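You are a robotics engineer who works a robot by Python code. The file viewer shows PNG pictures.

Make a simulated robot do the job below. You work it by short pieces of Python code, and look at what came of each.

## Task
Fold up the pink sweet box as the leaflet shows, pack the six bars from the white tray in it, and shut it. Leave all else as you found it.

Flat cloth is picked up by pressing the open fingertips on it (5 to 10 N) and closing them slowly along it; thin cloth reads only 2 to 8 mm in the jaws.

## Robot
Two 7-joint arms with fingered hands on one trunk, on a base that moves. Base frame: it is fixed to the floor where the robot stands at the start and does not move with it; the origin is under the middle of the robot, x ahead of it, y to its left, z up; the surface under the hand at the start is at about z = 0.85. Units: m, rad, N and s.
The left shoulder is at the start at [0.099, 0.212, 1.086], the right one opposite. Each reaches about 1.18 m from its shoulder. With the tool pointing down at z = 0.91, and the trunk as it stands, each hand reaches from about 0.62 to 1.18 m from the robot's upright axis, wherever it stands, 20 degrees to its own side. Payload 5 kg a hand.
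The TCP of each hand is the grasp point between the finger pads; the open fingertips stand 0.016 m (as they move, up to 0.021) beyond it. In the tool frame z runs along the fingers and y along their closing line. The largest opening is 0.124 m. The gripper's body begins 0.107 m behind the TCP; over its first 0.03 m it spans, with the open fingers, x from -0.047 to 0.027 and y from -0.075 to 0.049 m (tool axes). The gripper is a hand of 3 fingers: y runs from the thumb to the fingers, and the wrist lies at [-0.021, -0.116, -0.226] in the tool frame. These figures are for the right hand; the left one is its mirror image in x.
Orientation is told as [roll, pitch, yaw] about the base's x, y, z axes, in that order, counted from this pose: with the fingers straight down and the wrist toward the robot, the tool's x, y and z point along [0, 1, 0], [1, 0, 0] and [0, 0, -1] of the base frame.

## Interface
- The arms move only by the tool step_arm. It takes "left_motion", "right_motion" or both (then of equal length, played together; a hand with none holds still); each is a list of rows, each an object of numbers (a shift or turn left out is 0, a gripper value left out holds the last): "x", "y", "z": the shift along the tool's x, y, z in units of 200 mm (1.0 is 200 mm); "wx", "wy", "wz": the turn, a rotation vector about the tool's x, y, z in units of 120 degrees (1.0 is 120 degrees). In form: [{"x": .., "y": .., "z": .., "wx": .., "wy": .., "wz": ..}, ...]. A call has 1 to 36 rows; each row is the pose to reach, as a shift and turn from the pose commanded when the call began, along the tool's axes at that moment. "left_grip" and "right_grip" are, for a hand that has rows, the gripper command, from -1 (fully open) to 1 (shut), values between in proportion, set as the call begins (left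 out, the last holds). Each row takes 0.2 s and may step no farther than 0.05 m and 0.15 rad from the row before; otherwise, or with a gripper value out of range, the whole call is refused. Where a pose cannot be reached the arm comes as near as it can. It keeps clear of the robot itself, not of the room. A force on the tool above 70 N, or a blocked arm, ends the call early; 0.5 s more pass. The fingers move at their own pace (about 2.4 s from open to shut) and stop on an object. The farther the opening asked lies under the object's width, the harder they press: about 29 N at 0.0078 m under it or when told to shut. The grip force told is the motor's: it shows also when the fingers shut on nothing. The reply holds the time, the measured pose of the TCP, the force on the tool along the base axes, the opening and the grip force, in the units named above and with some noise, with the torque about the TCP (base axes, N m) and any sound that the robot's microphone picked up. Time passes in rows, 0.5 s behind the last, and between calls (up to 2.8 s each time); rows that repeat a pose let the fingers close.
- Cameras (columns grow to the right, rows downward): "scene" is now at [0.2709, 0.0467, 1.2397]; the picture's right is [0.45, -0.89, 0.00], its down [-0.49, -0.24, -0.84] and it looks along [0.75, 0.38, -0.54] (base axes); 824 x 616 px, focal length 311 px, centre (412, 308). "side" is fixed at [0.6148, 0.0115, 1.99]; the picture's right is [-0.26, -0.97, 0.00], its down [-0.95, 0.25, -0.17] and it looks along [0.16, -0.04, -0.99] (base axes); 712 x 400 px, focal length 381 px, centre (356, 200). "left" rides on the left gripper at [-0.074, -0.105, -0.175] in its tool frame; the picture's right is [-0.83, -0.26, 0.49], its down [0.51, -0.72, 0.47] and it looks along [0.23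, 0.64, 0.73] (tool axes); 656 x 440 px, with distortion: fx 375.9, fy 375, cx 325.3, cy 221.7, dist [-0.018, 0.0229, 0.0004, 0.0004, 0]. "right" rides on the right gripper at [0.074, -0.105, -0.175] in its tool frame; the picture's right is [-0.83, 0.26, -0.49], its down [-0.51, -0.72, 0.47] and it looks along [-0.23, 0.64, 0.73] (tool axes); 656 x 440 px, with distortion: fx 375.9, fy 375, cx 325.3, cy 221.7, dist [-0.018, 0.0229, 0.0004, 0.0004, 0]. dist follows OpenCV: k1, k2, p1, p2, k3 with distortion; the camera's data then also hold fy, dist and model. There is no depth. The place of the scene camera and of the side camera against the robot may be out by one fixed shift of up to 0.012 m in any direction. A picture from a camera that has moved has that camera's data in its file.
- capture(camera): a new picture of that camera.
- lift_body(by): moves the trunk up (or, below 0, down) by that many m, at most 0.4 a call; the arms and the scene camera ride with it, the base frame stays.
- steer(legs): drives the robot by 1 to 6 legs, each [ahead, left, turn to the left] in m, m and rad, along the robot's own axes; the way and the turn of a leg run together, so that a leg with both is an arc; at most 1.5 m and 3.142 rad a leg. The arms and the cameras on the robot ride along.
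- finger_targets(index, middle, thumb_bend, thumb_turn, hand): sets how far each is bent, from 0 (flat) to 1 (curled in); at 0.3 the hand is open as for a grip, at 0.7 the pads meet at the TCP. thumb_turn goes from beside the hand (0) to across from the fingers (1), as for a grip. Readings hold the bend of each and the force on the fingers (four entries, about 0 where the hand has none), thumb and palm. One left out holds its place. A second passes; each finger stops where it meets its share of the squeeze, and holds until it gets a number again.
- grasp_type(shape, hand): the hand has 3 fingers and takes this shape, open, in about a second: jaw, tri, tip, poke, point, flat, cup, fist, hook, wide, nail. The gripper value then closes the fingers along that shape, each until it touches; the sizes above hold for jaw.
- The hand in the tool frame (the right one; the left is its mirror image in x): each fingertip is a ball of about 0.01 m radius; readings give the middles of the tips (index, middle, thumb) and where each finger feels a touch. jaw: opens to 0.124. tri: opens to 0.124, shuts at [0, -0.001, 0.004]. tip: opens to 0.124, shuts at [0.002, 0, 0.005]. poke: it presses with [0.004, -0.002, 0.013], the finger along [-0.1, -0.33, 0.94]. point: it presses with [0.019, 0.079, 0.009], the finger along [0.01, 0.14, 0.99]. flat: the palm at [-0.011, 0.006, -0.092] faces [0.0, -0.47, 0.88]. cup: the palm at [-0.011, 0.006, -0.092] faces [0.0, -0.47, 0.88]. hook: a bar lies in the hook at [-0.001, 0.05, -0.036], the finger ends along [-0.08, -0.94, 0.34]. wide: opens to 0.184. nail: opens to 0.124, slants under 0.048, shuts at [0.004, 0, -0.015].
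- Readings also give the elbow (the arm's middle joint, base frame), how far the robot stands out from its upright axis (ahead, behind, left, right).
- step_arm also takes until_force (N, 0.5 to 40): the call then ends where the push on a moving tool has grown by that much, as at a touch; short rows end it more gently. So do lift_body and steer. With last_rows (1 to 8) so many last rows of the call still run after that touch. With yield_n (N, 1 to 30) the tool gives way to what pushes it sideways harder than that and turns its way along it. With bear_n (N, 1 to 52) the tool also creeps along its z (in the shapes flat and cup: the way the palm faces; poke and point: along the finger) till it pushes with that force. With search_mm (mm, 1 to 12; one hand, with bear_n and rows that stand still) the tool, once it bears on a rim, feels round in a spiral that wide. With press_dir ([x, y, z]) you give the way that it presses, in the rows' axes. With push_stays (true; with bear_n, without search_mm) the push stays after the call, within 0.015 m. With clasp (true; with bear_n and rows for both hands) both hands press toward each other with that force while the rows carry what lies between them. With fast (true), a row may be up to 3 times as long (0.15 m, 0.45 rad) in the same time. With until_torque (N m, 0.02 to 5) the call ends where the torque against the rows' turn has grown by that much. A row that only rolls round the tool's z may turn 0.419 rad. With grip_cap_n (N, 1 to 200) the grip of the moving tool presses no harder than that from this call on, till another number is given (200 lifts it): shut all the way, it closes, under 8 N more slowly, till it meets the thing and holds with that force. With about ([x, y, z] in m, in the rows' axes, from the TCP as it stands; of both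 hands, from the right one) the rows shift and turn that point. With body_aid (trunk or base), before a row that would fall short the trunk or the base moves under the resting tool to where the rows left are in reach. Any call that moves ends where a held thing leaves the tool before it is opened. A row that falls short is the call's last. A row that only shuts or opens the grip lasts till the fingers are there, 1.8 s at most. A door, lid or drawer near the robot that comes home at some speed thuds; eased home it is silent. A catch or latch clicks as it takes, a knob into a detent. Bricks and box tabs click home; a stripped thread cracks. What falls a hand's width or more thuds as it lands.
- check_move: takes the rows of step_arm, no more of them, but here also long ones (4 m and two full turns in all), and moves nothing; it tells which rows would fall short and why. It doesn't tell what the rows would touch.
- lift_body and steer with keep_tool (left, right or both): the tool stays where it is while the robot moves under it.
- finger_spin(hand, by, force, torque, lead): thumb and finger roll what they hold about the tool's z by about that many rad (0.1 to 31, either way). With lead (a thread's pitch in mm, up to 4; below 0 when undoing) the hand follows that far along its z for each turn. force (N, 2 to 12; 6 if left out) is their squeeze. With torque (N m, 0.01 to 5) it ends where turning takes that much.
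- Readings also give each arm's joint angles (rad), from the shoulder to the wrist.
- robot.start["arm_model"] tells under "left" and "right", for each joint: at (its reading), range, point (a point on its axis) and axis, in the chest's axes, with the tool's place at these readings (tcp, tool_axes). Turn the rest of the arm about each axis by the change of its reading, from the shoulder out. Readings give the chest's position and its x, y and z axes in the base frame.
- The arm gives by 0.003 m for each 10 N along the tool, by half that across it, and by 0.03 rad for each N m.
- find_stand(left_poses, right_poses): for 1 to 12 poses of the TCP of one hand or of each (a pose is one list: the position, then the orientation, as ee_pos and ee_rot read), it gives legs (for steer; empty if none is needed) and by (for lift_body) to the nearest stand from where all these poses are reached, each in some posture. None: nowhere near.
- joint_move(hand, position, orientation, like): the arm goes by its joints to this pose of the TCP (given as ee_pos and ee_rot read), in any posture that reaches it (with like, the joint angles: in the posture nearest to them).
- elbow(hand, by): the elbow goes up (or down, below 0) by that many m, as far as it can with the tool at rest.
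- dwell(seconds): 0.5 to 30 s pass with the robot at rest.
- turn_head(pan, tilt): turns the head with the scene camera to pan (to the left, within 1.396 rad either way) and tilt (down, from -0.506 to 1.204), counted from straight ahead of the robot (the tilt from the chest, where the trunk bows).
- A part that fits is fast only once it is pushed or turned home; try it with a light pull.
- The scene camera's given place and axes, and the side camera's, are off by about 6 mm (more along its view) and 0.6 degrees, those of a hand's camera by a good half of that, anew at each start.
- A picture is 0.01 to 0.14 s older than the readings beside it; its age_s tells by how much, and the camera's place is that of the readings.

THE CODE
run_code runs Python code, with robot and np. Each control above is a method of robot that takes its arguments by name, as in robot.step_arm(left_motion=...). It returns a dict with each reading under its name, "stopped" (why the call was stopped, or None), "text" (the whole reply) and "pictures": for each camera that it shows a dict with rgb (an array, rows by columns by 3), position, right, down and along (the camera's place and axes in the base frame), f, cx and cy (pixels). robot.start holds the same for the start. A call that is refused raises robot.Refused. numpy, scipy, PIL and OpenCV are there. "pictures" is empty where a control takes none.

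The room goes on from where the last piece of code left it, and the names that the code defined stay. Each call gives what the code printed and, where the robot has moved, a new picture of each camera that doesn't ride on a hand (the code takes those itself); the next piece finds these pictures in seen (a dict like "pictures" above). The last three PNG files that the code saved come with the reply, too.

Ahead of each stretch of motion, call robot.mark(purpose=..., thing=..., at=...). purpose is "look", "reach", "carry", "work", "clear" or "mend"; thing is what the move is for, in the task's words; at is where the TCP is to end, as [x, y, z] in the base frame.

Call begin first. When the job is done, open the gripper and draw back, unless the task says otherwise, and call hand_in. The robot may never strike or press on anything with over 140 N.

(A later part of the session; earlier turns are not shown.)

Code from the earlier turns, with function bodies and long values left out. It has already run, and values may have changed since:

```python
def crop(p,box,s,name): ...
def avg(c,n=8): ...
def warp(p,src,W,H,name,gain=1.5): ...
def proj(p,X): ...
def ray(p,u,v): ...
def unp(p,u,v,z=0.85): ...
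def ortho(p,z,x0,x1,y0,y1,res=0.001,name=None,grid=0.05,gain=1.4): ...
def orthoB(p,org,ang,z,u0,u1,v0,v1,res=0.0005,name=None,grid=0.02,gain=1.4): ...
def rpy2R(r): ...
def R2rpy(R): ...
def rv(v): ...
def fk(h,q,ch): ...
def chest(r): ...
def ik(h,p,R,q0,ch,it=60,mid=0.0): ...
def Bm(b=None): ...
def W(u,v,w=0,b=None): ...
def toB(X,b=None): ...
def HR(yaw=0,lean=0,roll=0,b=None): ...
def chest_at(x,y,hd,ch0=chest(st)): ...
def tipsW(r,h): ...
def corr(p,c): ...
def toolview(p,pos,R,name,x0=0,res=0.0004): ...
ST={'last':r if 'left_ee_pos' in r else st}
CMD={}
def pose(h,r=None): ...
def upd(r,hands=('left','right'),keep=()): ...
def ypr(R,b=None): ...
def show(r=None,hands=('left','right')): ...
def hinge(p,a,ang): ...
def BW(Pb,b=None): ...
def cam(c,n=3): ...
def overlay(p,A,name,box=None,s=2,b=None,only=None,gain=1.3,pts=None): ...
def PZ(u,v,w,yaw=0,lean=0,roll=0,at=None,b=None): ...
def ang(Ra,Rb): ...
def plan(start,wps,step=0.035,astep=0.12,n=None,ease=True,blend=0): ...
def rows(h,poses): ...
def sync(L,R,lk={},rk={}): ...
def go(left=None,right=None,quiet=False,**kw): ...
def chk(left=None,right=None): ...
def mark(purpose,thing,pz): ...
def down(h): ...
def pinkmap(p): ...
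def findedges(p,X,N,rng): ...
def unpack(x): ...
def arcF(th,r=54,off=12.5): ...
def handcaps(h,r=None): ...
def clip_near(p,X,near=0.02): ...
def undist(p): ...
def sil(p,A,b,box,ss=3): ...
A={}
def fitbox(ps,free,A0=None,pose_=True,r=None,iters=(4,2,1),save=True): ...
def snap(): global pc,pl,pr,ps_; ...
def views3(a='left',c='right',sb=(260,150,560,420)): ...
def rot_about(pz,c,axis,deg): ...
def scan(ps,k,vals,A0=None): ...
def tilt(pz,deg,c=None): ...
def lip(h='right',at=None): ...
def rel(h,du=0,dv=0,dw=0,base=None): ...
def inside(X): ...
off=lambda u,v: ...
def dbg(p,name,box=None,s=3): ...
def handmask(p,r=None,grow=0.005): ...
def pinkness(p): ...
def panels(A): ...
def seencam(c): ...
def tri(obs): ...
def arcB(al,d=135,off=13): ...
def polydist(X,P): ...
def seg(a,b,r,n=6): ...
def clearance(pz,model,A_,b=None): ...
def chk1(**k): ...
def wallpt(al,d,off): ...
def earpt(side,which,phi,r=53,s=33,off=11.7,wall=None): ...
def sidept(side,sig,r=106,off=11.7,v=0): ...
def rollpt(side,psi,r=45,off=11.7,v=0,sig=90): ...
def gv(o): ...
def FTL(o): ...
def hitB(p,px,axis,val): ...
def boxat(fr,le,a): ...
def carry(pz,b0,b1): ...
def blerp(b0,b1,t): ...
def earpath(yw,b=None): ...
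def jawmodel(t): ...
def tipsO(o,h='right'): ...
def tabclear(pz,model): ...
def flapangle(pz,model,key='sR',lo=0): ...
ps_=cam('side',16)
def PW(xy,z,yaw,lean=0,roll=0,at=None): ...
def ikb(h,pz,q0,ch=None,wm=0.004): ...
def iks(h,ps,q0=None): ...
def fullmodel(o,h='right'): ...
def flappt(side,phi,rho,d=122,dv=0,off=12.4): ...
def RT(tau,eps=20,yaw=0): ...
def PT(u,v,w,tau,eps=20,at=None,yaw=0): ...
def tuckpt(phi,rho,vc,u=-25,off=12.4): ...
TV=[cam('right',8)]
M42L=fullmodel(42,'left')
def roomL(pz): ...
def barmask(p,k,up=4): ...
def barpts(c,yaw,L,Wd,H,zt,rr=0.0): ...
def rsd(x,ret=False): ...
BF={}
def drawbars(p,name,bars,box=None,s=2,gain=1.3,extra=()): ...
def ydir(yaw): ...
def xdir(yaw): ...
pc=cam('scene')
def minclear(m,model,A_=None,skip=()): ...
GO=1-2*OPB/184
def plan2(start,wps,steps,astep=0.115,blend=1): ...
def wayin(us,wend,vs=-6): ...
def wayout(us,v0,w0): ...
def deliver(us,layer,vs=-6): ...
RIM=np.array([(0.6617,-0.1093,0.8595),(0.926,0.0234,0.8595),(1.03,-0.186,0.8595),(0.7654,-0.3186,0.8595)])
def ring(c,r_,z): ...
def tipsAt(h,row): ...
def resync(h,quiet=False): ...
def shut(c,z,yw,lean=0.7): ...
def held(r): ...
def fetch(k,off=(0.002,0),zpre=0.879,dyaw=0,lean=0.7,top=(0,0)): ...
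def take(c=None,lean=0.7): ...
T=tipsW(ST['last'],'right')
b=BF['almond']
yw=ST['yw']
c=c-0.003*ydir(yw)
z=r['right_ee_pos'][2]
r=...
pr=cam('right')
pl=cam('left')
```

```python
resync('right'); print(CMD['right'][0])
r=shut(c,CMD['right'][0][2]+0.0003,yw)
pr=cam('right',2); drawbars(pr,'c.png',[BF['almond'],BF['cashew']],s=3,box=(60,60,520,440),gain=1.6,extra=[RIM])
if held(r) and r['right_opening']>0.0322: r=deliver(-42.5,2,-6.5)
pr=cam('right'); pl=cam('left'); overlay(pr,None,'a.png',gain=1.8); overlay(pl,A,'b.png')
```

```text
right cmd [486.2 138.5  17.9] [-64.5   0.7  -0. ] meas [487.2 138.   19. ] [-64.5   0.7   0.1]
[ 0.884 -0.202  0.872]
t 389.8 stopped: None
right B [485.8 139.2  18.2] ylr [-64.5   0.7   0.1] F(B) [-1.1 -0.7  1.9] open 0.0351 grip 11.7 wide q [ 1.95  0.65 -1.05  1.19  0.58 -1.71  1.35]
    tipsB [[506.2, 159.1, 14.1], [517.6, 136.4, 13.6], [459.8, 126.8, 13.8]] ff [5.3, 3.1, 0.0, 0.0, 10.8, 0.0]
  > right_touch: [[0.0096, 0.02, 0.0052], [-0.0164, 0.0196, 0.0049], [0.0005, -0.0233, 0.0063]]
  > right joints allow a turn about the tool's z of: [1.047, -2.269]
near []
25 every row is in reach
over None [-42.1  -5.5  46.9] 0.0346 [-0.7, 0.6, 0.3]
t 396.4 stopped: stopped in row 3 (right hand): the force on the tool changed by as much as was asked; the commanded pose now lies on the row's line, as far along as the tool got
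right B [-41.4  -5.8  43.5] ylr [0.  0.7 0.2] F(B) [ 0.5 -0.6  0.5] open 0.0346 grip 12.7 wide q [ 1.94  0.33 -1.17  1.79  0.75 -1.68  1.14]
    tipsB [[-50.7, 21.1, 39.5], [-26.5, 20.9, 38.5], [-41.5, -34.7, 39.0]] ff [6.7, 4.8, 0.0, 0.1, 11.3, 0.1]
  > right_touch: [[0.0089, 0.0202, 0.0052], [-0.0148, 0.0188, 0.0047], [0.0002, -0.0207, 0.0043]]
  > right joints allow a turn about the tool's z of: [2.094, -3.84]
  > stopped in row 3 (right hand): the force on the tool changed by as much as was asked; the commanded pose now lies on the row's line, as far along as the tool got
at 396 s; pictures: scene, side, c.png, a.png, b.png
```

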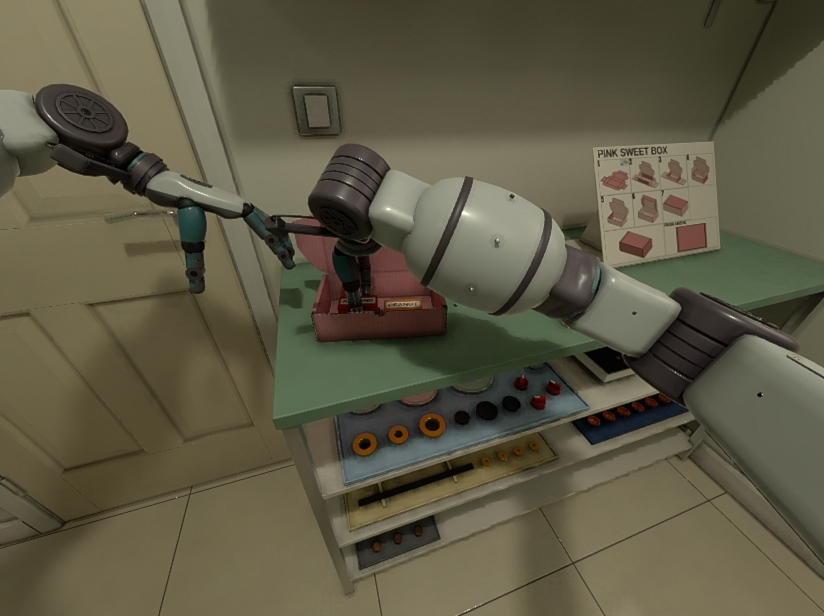

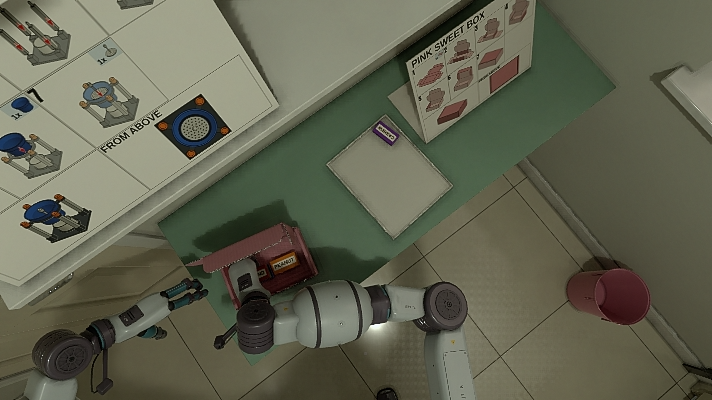

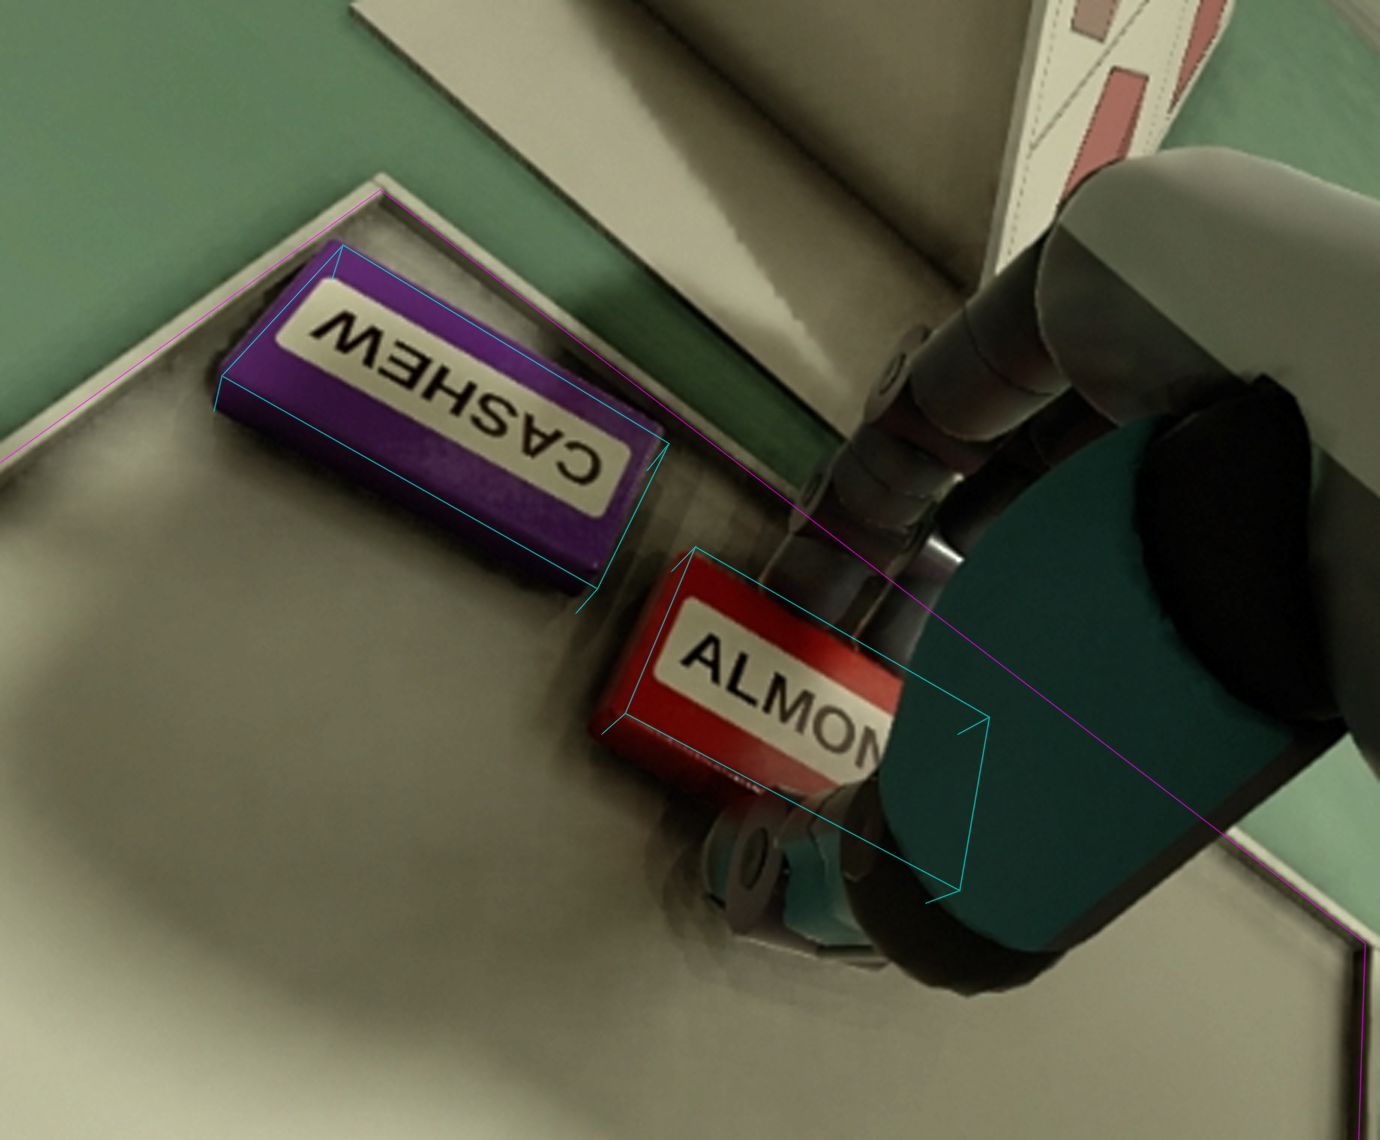

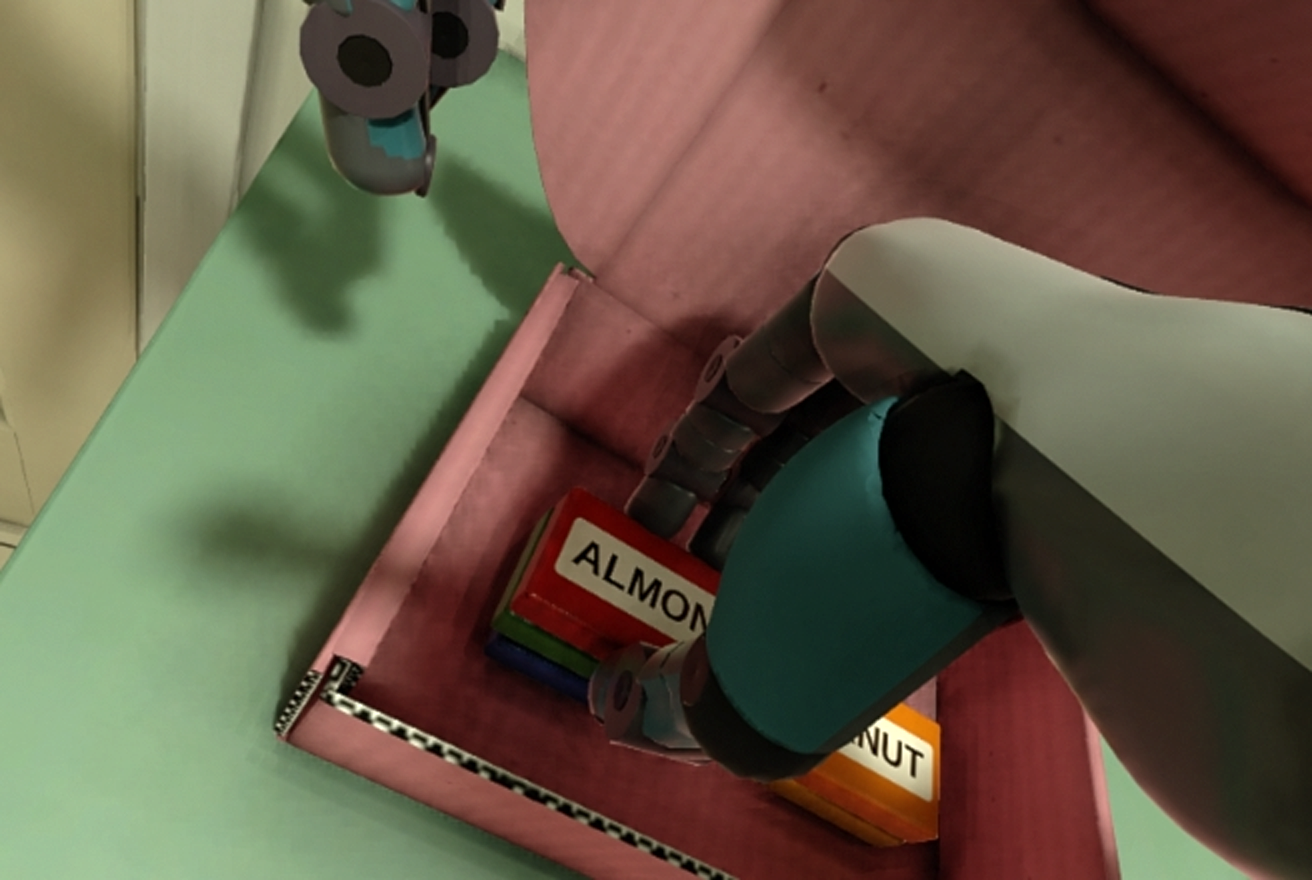

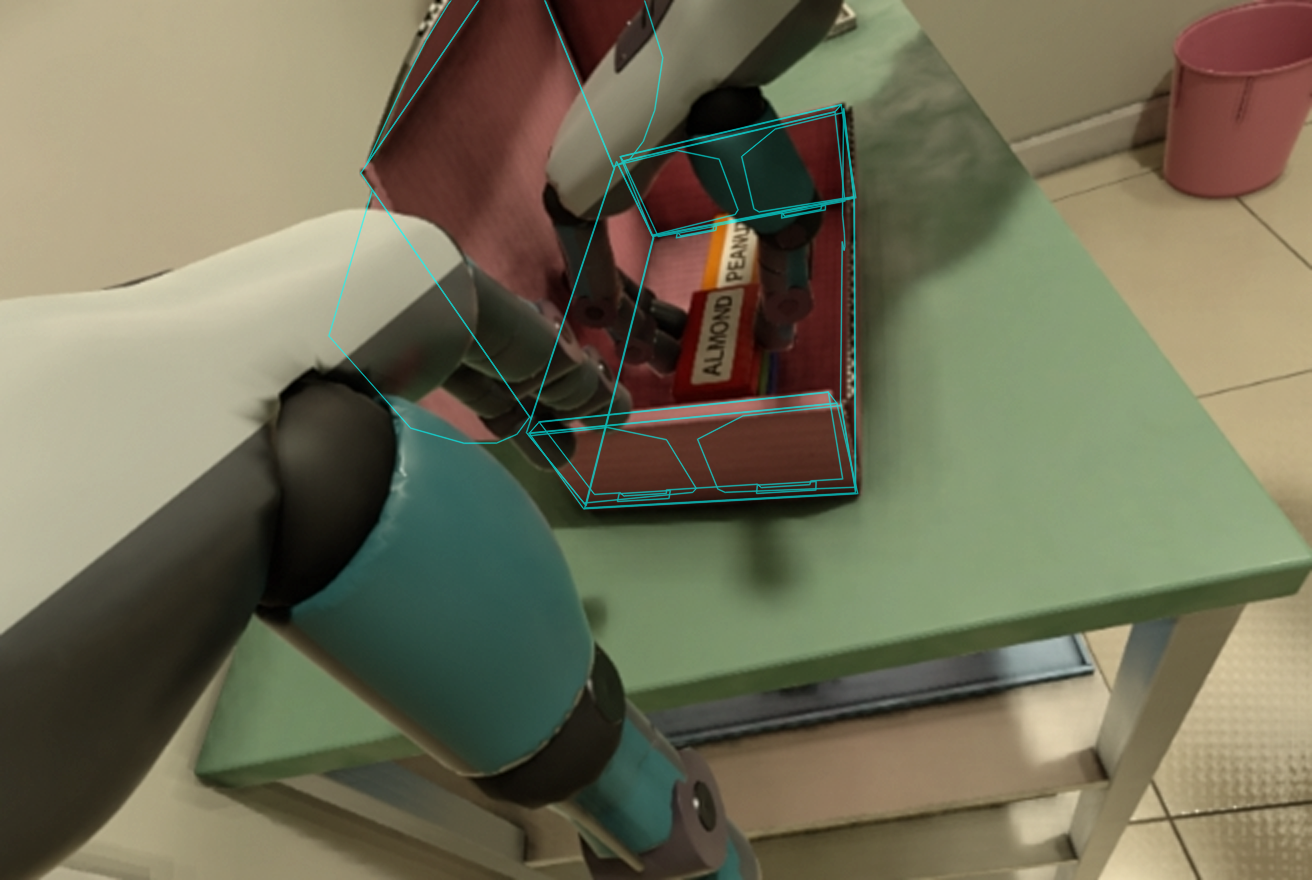

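```python
b=BF['cashew']; b['c']=b['c']+0.001*xdir(b['yaw'])+0.0008*ydir(b['yaw']); yw=b['yaw']
r=fetch('cashew',off=(0.004,-0.001),zpre=0.883,top=(-0.002,3))
if r and not r['stopped'] and abs(r['right_force'][2])<2:
    c0=ST['c']; Y=ydir(yw); c=c0-0.010*Y
    m=[PW(c0-0.001*Y,0.879,yw,0.7),PW(c0-0.004*Y,0.8772,yw,0.7),PW(c0-0.0075*Y,0.8765,yw,0.7),PW(c0-0.0095*Y,0.874,yw,0.7),PW(c,0.8705,yw,0.7),PW(c,0.867,yw,0.7)]
    r=go(right=m,until_force=2.5,quiet=True); print('touch',r['stopped'],r['right_ee_pos'],r['right_force'],r.get('right_touch')); resync('right'); zc=CMD['right'][0][2]; print(zc)
    if r['stopped'] and zc<0.8725: r=shut(c,zc+0.0003,yw)
pr=cam('right',4); T=tipsW(ST['last'],'right')
drawbars(pr,'a.png',[BF['cashew']],s=4,box=(170,160,470,440),gain=1.6,extra=[RIM]+[ring(t_,0.0087,0.8595) for t_ in T])
pl=cam('left'); overlay(pl,A,'b.png')
```

```text
near []
26 every row is in reach
pre None [0.974, -0.1699, 0.8833] want [ 0.974 -0.169] 0.0457 [-0.2, 0.5, 0.7]
touch stopped in row 6 (right hand): the force on the tool changed by as much as was asked; the commanded pose now lies on the row's line, as far along as the tool got [0.9679, -0.1606, 0.8716] [-0.8, 0.4, -0.4] None
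right cmd [459.5 227.7  17.9] [-65.    0.7   0. ] meas [459.1 227.7  18. ] [-65.1   0.9   0.1]
0.8715
t 407.0 stopped: None
right B [460.6 226.5  17.8] ylr [-65.1   0.7   0.1] F(B) [ 0.1 -0.1  4. ] open 0.0354 grip 12.1 wide q [ 2.05  0.39 -1.06  0.72  0.51 -1.55  1.25]
    tipsB [[482.3, 244.8, 13.2], [491.3, 224.5, 12.9], [434.3, 213.3, 14.9]] ff [7.1, 4.0, 0.0, 0.1, 14.9, 0.0]
  > right_touch: [[0.0083, 0.0192, 0.0053], [-0.0145, 0.0189, 0.0052], [0.0019, -0.0239, 0.007]]
  > right joints allow a turn about the tool's z of: [0.349, -1.745]
at 407 s; pictures: scene, side, a.png, b.png
```

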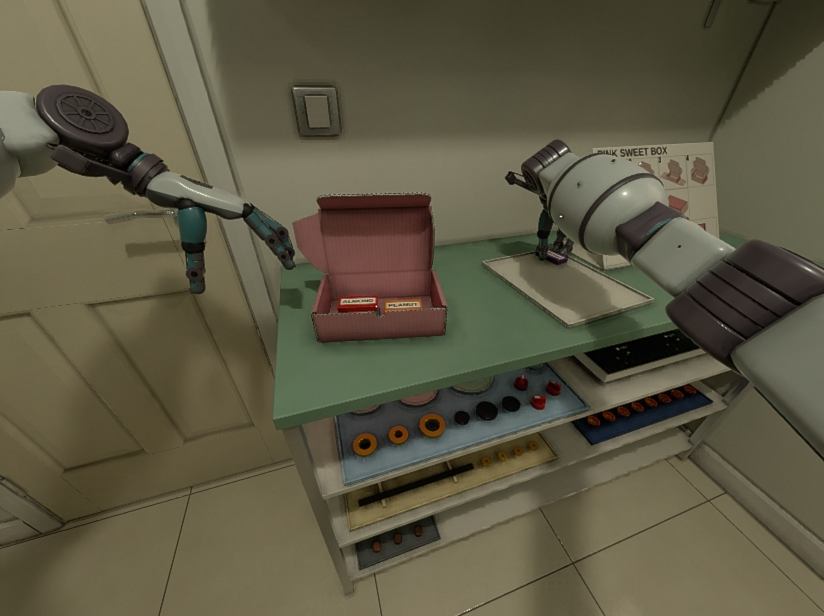

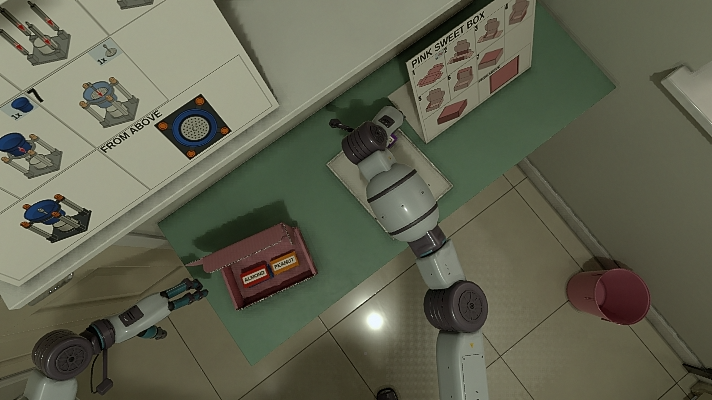

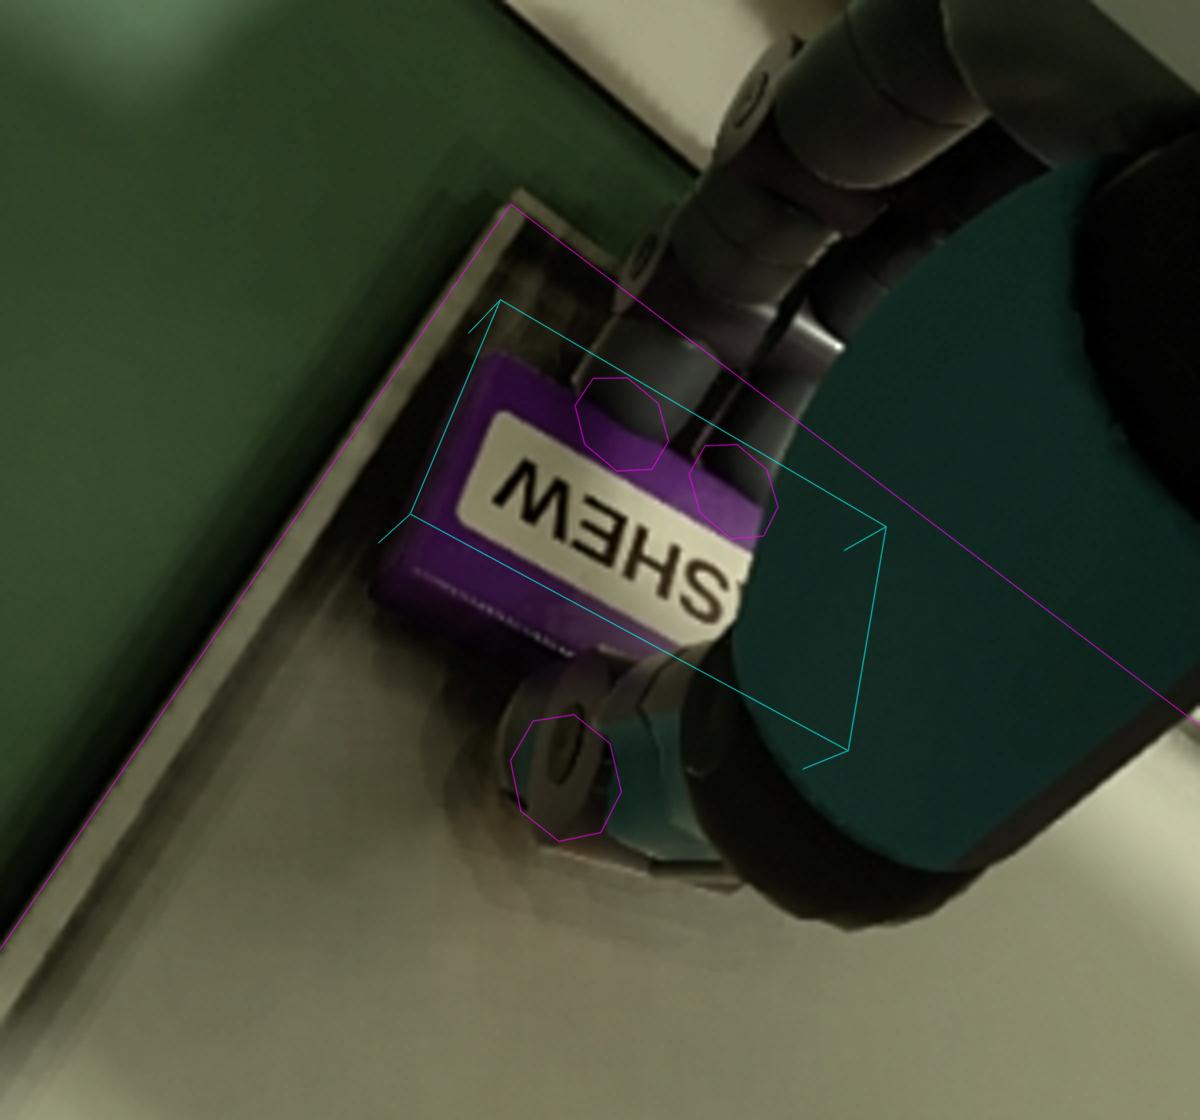

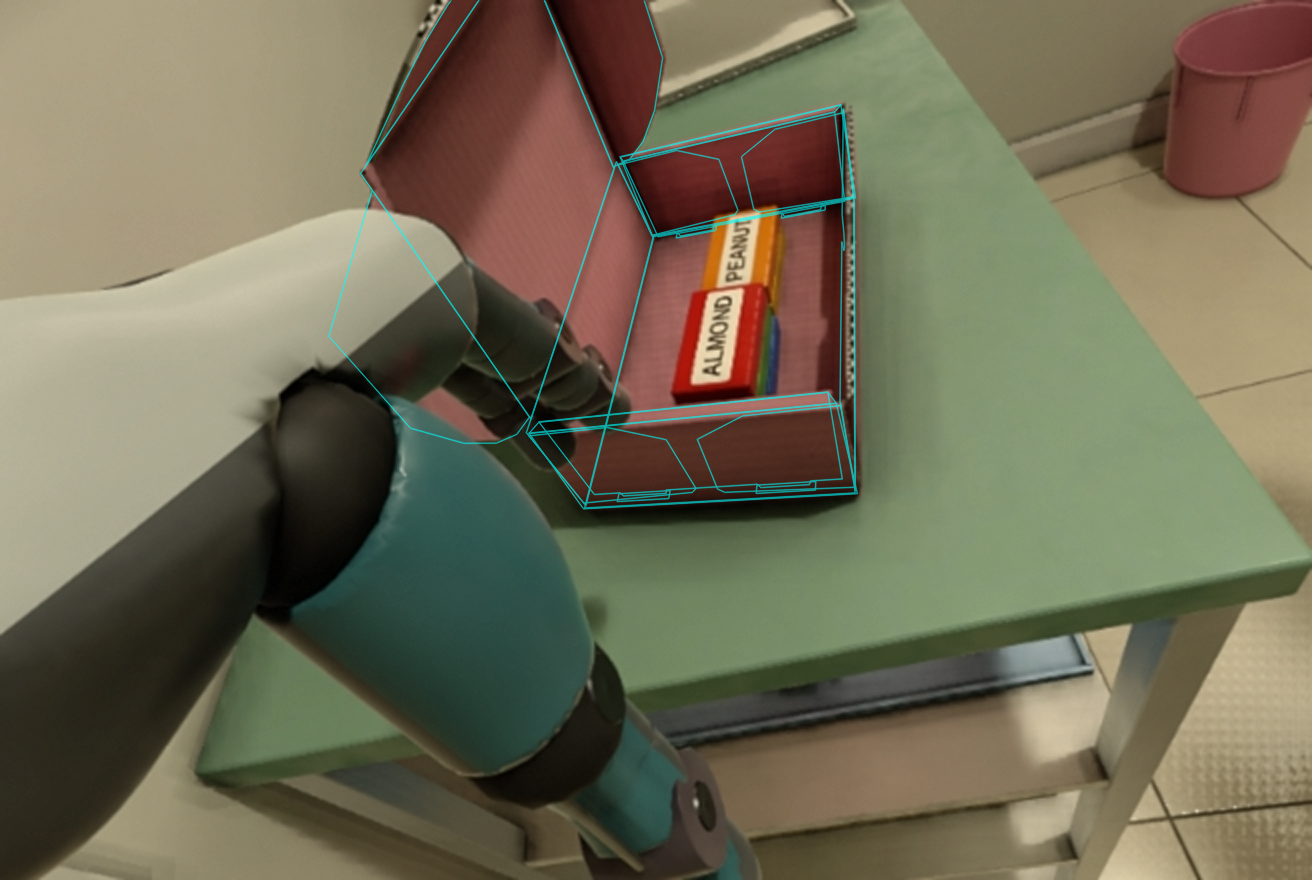

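```python
r=deliver(42.5,2.25,-6.3)
pr=cam('right'); pl=cam('left'); overlay(pr,None,'a.png',gain=1.8); overlay(pl,A,'b.png')
```

```text
near []
23 every row is in reach
over None [41.3 -7.2 49.4] 0.0353 [-0.7, -0.5, -0.6]
t 414.1 stopped: stopped in row 4 (right hand): the force on the tool changed by as much as was asked; the commanded pose now lies on the row's line, as far along as the tool got
right B [43.5 -5.9 44.5] ylr [-0.1  0.9 -0.2] F(B) [ 0.4  0.1 -0.1] open 0.0353 grip 11.9 wide q [ 1.89  0.47 -1.1   1.86  0.77 -1.66  1.05]
    tipsB [[36.3, 20.2, 39.0], [58.4, 21.1, 39.8], [44.4, -35.2, 41.5]] ff [6.8, 5.0, 0.1, 0.0, 11.8, 0.1]
  > right_touch: [[0.0079, 0.0195, 0.0051], [-0.015, 0.019, 0.005], [-0.0001, -0.0214, 0.0039]]
  > right joints allow a turn about the tool's z of: [2.094, -3.84]
  > stopped in row 4 (right hand): the force on the tool changed by as much as was asked; the commanded pose now lies on the row's line, as far along as the tool got
at 414 s; pictures: scene, side, a.png, b.png
```

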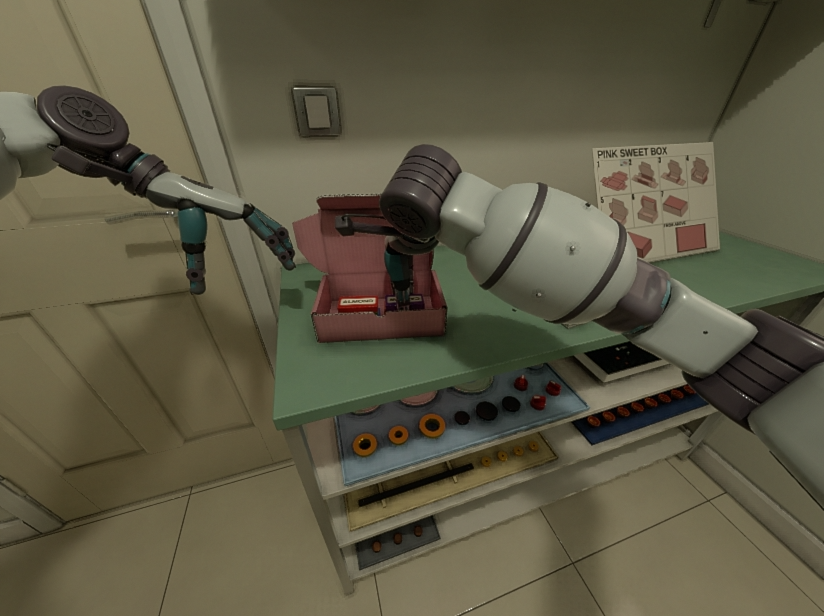

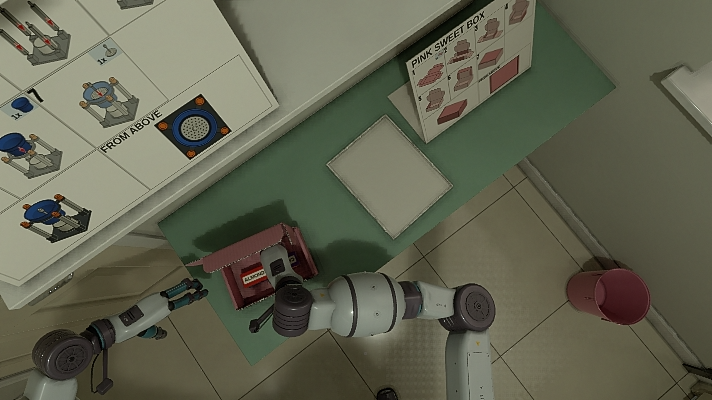

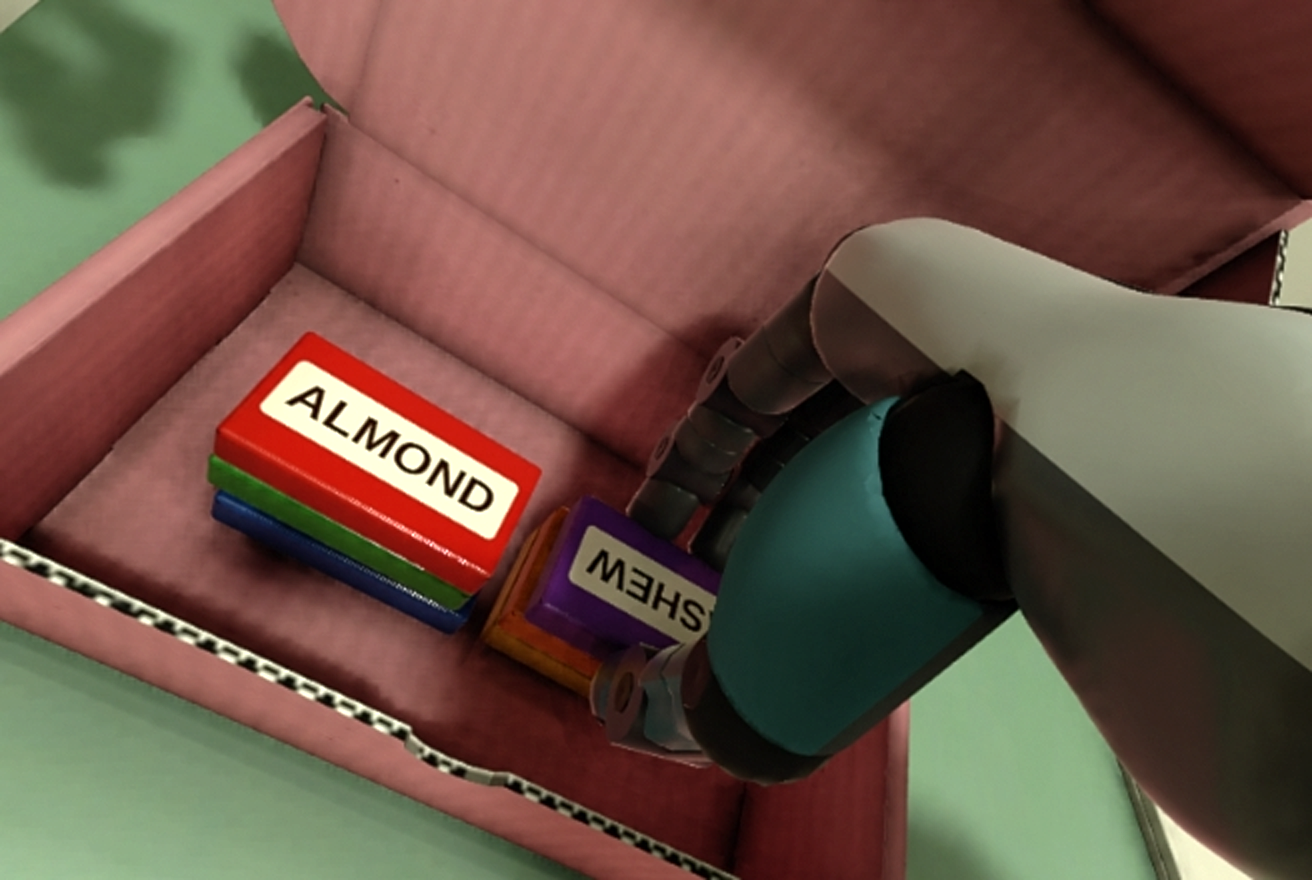

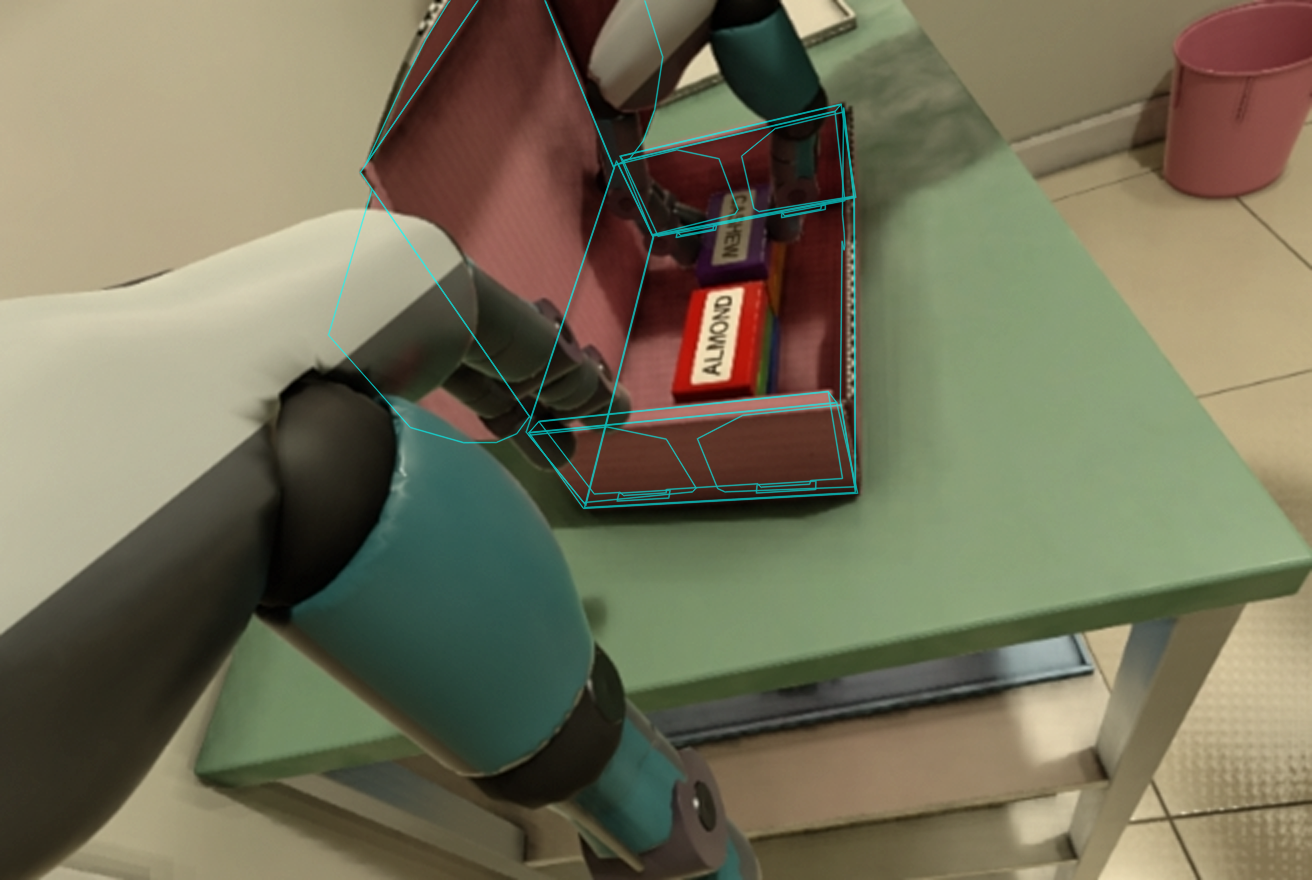

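```python
snap(); fitbox([pl,pr,pc,ps_],['lid','tuck','dL']); resync('right'); resync('left')
FL=tipsO(42,'left'); IDX=FL[0]; THL=FL[2]
def lidpt(a,n,lam,u,hv=70.0,hw=62.8):
    l=np.radians(lam); return np.array([u,hv-a*np.sin(l)+n*np.cos(l),hw+a*np.cos(l)+n*np.sin(l)])
def RL(tau,yaw=-25,roll=-55): return rv(Bm()[:,0]*np.radians(tau))@HR(yaw,0,roll)
def PL(x,tau,at,yaw=-25,roll=-55):
    R=RL(tau,yaw,roll); return W(*x)-R@at,R
def inlid(X,lam,hv=70.0,hw=62.8):
    l=np.radians(lam); d=toB(X)-[0,hv,hw]; return np.array([d[0],-d[1]*np.sin(l)+d[2]*np.cos(l),d[1]*np.cos(l)+d[2]*np.sin(l)])
for tau in (0,20):
    R=RL(tau); print(tau,(Bm().T@R).T.round(2).tolist(),'idx-th',(Bm().T@R@(IDX-THL)*1000).round(1),'mid-th',(Bm().T@R@(FL[1]-THL)*1000).round(1))
chs=chest(ST['last'])
sw=[(0,47,12,-12),(20,47,-9,-14),(45,44,-9,-18),(70,42,-5,-24),(93,41,-1,-28)]
SL=[PZ(*flappt('L',ph,rho,dv=dv-2.5),yw,0,-55,at=THL) for ph,rho,dv,yw in sw]
for (ph,rho,dv,yw),pz in zip(sw,SL): print(ph,toB(pz[0]).round(0),clearance(pz,M42L,dict(A,dL=ph,lid=A['lid']+np.degrees(np.arcsin(-dv/59))*(ph>0))),roomL(pz))
wL=[PZ(-245,40,122,-48,2,-30),PZ(-222,118,124,-20,0,-50),PZ(-172,130,124,-13,0,-55),SL[0]]
DR=[PL(lidpt(70,10,25,-84),8,IDX,-28),PL(lidpt(100,10,45,-84),4,IDX,-28),PL(lidpt(120,10,50,-55),0,IDX),PL(lidpt(100,10,66,-55),22,IDX),PL(lidpt(112,10,91,-55),0,IDX)]
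print(chk1(left=wL+SL[1:]+DR)); iks('left',[(str(i),p_) for i,p_ in enumerate(wL+SL[1:]+DR)])
hold=PZ(98,0,33,0,0,55); print(chk1(right=[PZ(43,-8,80),PZ(175,-88,98,0,5),PZ(215,-30,80,0,0,35),PZ(170,0,70,0,0,55),hold])); iks('right',[('hold',hold)])
```

```text
shift [ 0.9 -1.5] turn 0.13 {'lid': 3.1, 'tuck': 55.6, 'dL': -7.1} info [4.72 5.29 2.59 4.51 1.82 0.68]
right cmd [41.7 -4.9 43.4] [-0.1  0.7  0. ] meas [42.6 -4.4 44.5] [-0.2  0.9 -0.2]
left cmd [-225.7  -19.2  116.6] [-65.8   3.8 -11.9] meas [-225.9  -19.3  115.9] [-65.7   3.7 -12. ]
0 [[-0.52, 0.24, -0.82], [0.42, 0.91, 0.0], [0.74, -0.35, -0.57]] idx-th [32.  54.6  6.8] mid-th [ 19.   60.6 -13.7]
20 [[-0.52, 0.51, -0.69], [0.42, 0.85, 0.31], [0.74, -0.13, -0.66]] idx-th [32.  49.  25.1] mid-th [19.  61.7  7.9]
0 [-149.  130.  124.] {'idx': (73.9, 'dL'), 'mid': (77.1, 'dL'), 'th': (10.5, 'dL'), 'palm': (90.8, 'dL'), 'wrist': (111.8, 'dL'), 'cam': (145.7, 'dL')} (np.float64(58.57831333570334), 'palm')
20 [-149.   92.  124.] {'idx': (50.8, 'dL'), 'mid': (56.0, 'dL'), 'th': (0.6, 'dL'), 'palm': (94.0, 'dL'), 'wrist': (117.8, 'dL'), 'cam': (152.7, 'dL')} (np.float64(93.23466795579446), 'palm')
45 [-138.   74.  124.] {'idx': (28.4, 'dL'), 'mid': (36.3, 'dL'), 'th': (0.6, 'dL'), 'palm': (97.9, 'dL'), 'wrist': (124.0, 'dL'), 'cam': (158.4, 'dL')} (np.float64(105.71224697077673), 'wrist')
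70 [-121.   64.  124.] {'idx': (9.6, 'lid'), 'mid': (15.0, 'dL'), 'th': (0.2, 'dL'), 'palm': (73.3, 'lid'), 'wrist': (130.6, 'dL'), 'cam': (156.7, 'tuck')} (np.float64(96.74261610229078), 'wrist')
93 [-103.   61.  124.] {'idx': (0.5, 'lid'), 'mid': (7.0, 'lid'), 'th': (-0.2, 'dL'), 'palm': (51.9, 'dL'), 'wrist': (124.8, 'lid'), 'cam': (143.4, 'tuck')} (np.float64(92.07524819807796), 'wrist')
every row is in reach
   l 0          e=  0.0 [-0.74  2.14  1.42  1.35  2.4  -1.18 -0.38] elbow [0.22 0.76 1.13]
   l 1          e=  0.0 [-0.85  2.16  1.48  1.28  2.49 -0.9   0.02] elbow [0.23 0.75 1.11]
   l 2          e=  0.1 [-0.85  2.17  1.45  1.37  2.47 -0.7   0.18] elbow [0.23 0.75 1.1 ]
   l 3          e=  0.1 [-0.84  2.18  1.43  1.4   2.44 -0.65  0.24] elbow [0.24 0.75 1.11]
   l 4          e=  0.1 [-0.82  2.12  1.41  1.51  2.44 -0.64  0.24] elbow [0.21 0.76 1.11]
   l 5          e=  0.1 [-0.83  2.13  1.43  1.52  2.47 -0.68  0.19] elbow [0.21 0.76 1.11]
   l 6          e=  0.1 [-0.86  2.16  1.47  1.49  2.51 -0.77  0.1 ] elbow [0.23 0.75 1.1 ]
   l 7          e=  0.1 [-0.88  2.2   1.5   1.45  2.53 -0.82  0.06] elbow [0.25 0.74 1.1 ]
   l 8          e=  0.1 [-0.86  2.11  1.46  1.62  2.52 -0.69 -0.03] elbow [0.21 0.77 1.1 ]
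   l 9          e=  0.1 [-0.81  2.05  1.43  1.73  2.48 -0.69  0.1 ] elbow [0.18 0.78 1.11]
   l 10         e=  0.0 [-0.75  2.05  1.38  1.82  2.4  -0.61  0.31] elbow [0.18 0.78 1.12]
   l 11         e=  0.1 [-0.82  2.    1.35  1.93  2.41 -0.31 -0.1 ] elbow [0.16 0.79 1.1 ]
   l 12         e=  0.1 [-0.79  2.02  1.28  1.89  2.43 -0.49  0.18] elbow [0.17 0.79 1.11]
every row is in reach
   r hold       e=  0.0 [ 1.37  0.68 -0.6   1.86  1.21 -0.95  0.98] elbow [ 0.3  -0.33  0.82]
at 414 s; pictures: scene, side
```

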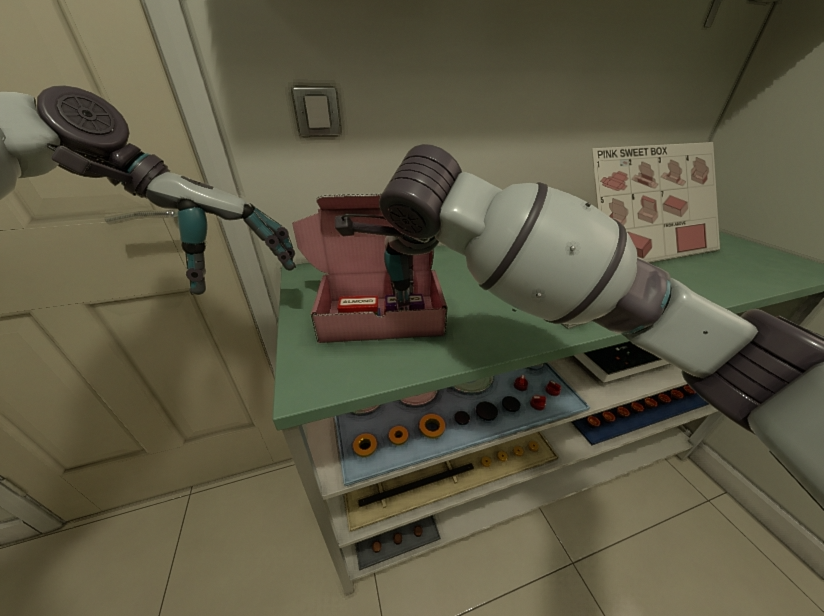

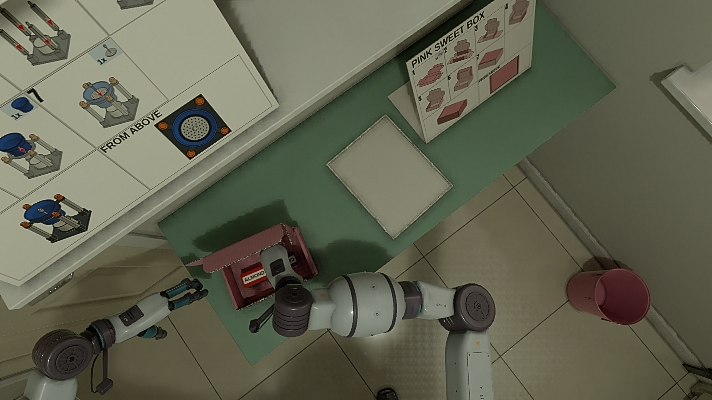

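```python
import inspect
def pp(pz): return (toB(pz[0]).round(1).tolist(), ypr(pz[1]).round(1).tolist())
print('wL',[pp(x) for x in wL]); print('SL',[pp(x) for x in SL]); 
try: print('DR',[pp(x) for x in DR])
except Exception as e: print(DR)
print('hold',pp(hold)); print('IDX',IDX,'THL',THL); 
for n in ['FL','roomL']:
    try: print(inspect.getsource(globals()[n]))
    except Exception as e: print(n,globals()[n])
print(M42L.keys(), GO)
show()
snap(); views3(sb=(250,150,600,380))
```

```text
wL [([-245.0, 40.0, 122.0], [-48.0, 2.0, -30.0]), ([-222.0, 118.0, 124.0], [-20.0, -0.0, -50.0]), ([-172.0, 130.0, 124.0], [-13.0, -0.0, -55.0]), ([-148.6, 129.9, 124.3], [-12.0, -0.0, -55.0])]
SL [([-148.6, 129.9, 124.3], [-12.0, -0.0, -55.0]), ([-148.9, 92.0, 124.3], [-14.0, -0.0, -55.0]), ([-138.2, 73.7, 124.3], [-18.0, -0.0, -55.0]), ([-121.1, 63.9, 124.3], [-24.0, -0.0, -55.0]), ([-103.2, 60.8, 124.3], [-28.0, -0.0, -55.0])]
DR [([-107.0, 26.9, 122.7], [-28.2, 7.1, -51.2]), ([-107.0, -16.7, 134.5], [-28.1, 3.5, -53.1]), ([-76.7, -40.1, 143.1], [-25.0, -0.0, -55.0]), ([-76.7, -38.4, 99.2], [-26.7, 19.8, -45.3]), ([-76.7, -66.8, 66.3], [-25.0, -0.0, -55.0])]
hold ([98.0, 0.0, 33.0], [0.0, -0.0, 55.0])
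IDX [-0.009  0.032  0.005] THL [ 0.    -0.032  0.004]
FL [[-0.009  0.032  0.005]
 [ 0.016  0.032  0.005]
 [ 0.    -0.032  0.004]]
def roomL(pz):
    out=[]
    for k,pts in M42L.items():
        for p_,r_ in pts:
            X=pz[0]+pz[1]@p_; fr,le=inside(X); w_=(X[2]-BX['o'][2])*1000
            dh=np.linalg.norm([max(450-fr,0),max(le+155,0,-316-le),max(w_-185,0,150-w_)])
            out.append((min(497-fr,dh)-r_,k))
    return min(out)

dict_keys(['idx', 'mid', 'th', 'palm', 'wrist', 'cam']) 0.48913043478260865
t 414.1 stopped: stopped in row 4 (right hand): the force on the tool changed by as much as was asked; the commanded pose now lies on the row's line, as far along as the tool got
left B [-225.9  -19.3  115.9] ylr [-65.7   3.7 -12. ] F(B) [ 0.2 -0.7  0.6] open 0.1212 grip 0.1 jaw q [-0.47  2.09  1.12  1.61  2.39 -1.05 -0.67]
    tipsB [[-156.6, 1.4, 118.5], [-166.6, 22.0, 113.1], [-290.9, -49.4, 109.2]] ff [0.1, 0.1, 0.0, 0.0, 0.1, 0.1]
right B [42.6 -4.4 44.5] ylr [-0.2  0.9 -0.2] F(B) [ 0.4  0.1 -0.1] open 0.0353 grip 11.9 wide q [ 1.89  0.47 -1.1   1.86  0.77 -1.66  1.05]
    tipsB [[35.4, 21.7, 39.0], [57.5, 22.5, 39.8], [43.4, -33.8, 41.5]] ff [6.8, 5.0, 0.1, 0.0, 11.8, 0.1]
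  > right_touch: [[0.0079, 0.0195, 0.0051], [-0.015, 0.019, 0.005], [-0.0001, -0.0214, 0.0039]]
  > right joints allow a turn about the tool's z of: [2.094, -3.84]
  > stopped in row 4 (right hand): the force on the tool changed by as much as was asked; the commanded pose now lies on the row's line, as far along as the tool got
at 414 s; pictures: a.png, c.png, b.png
```

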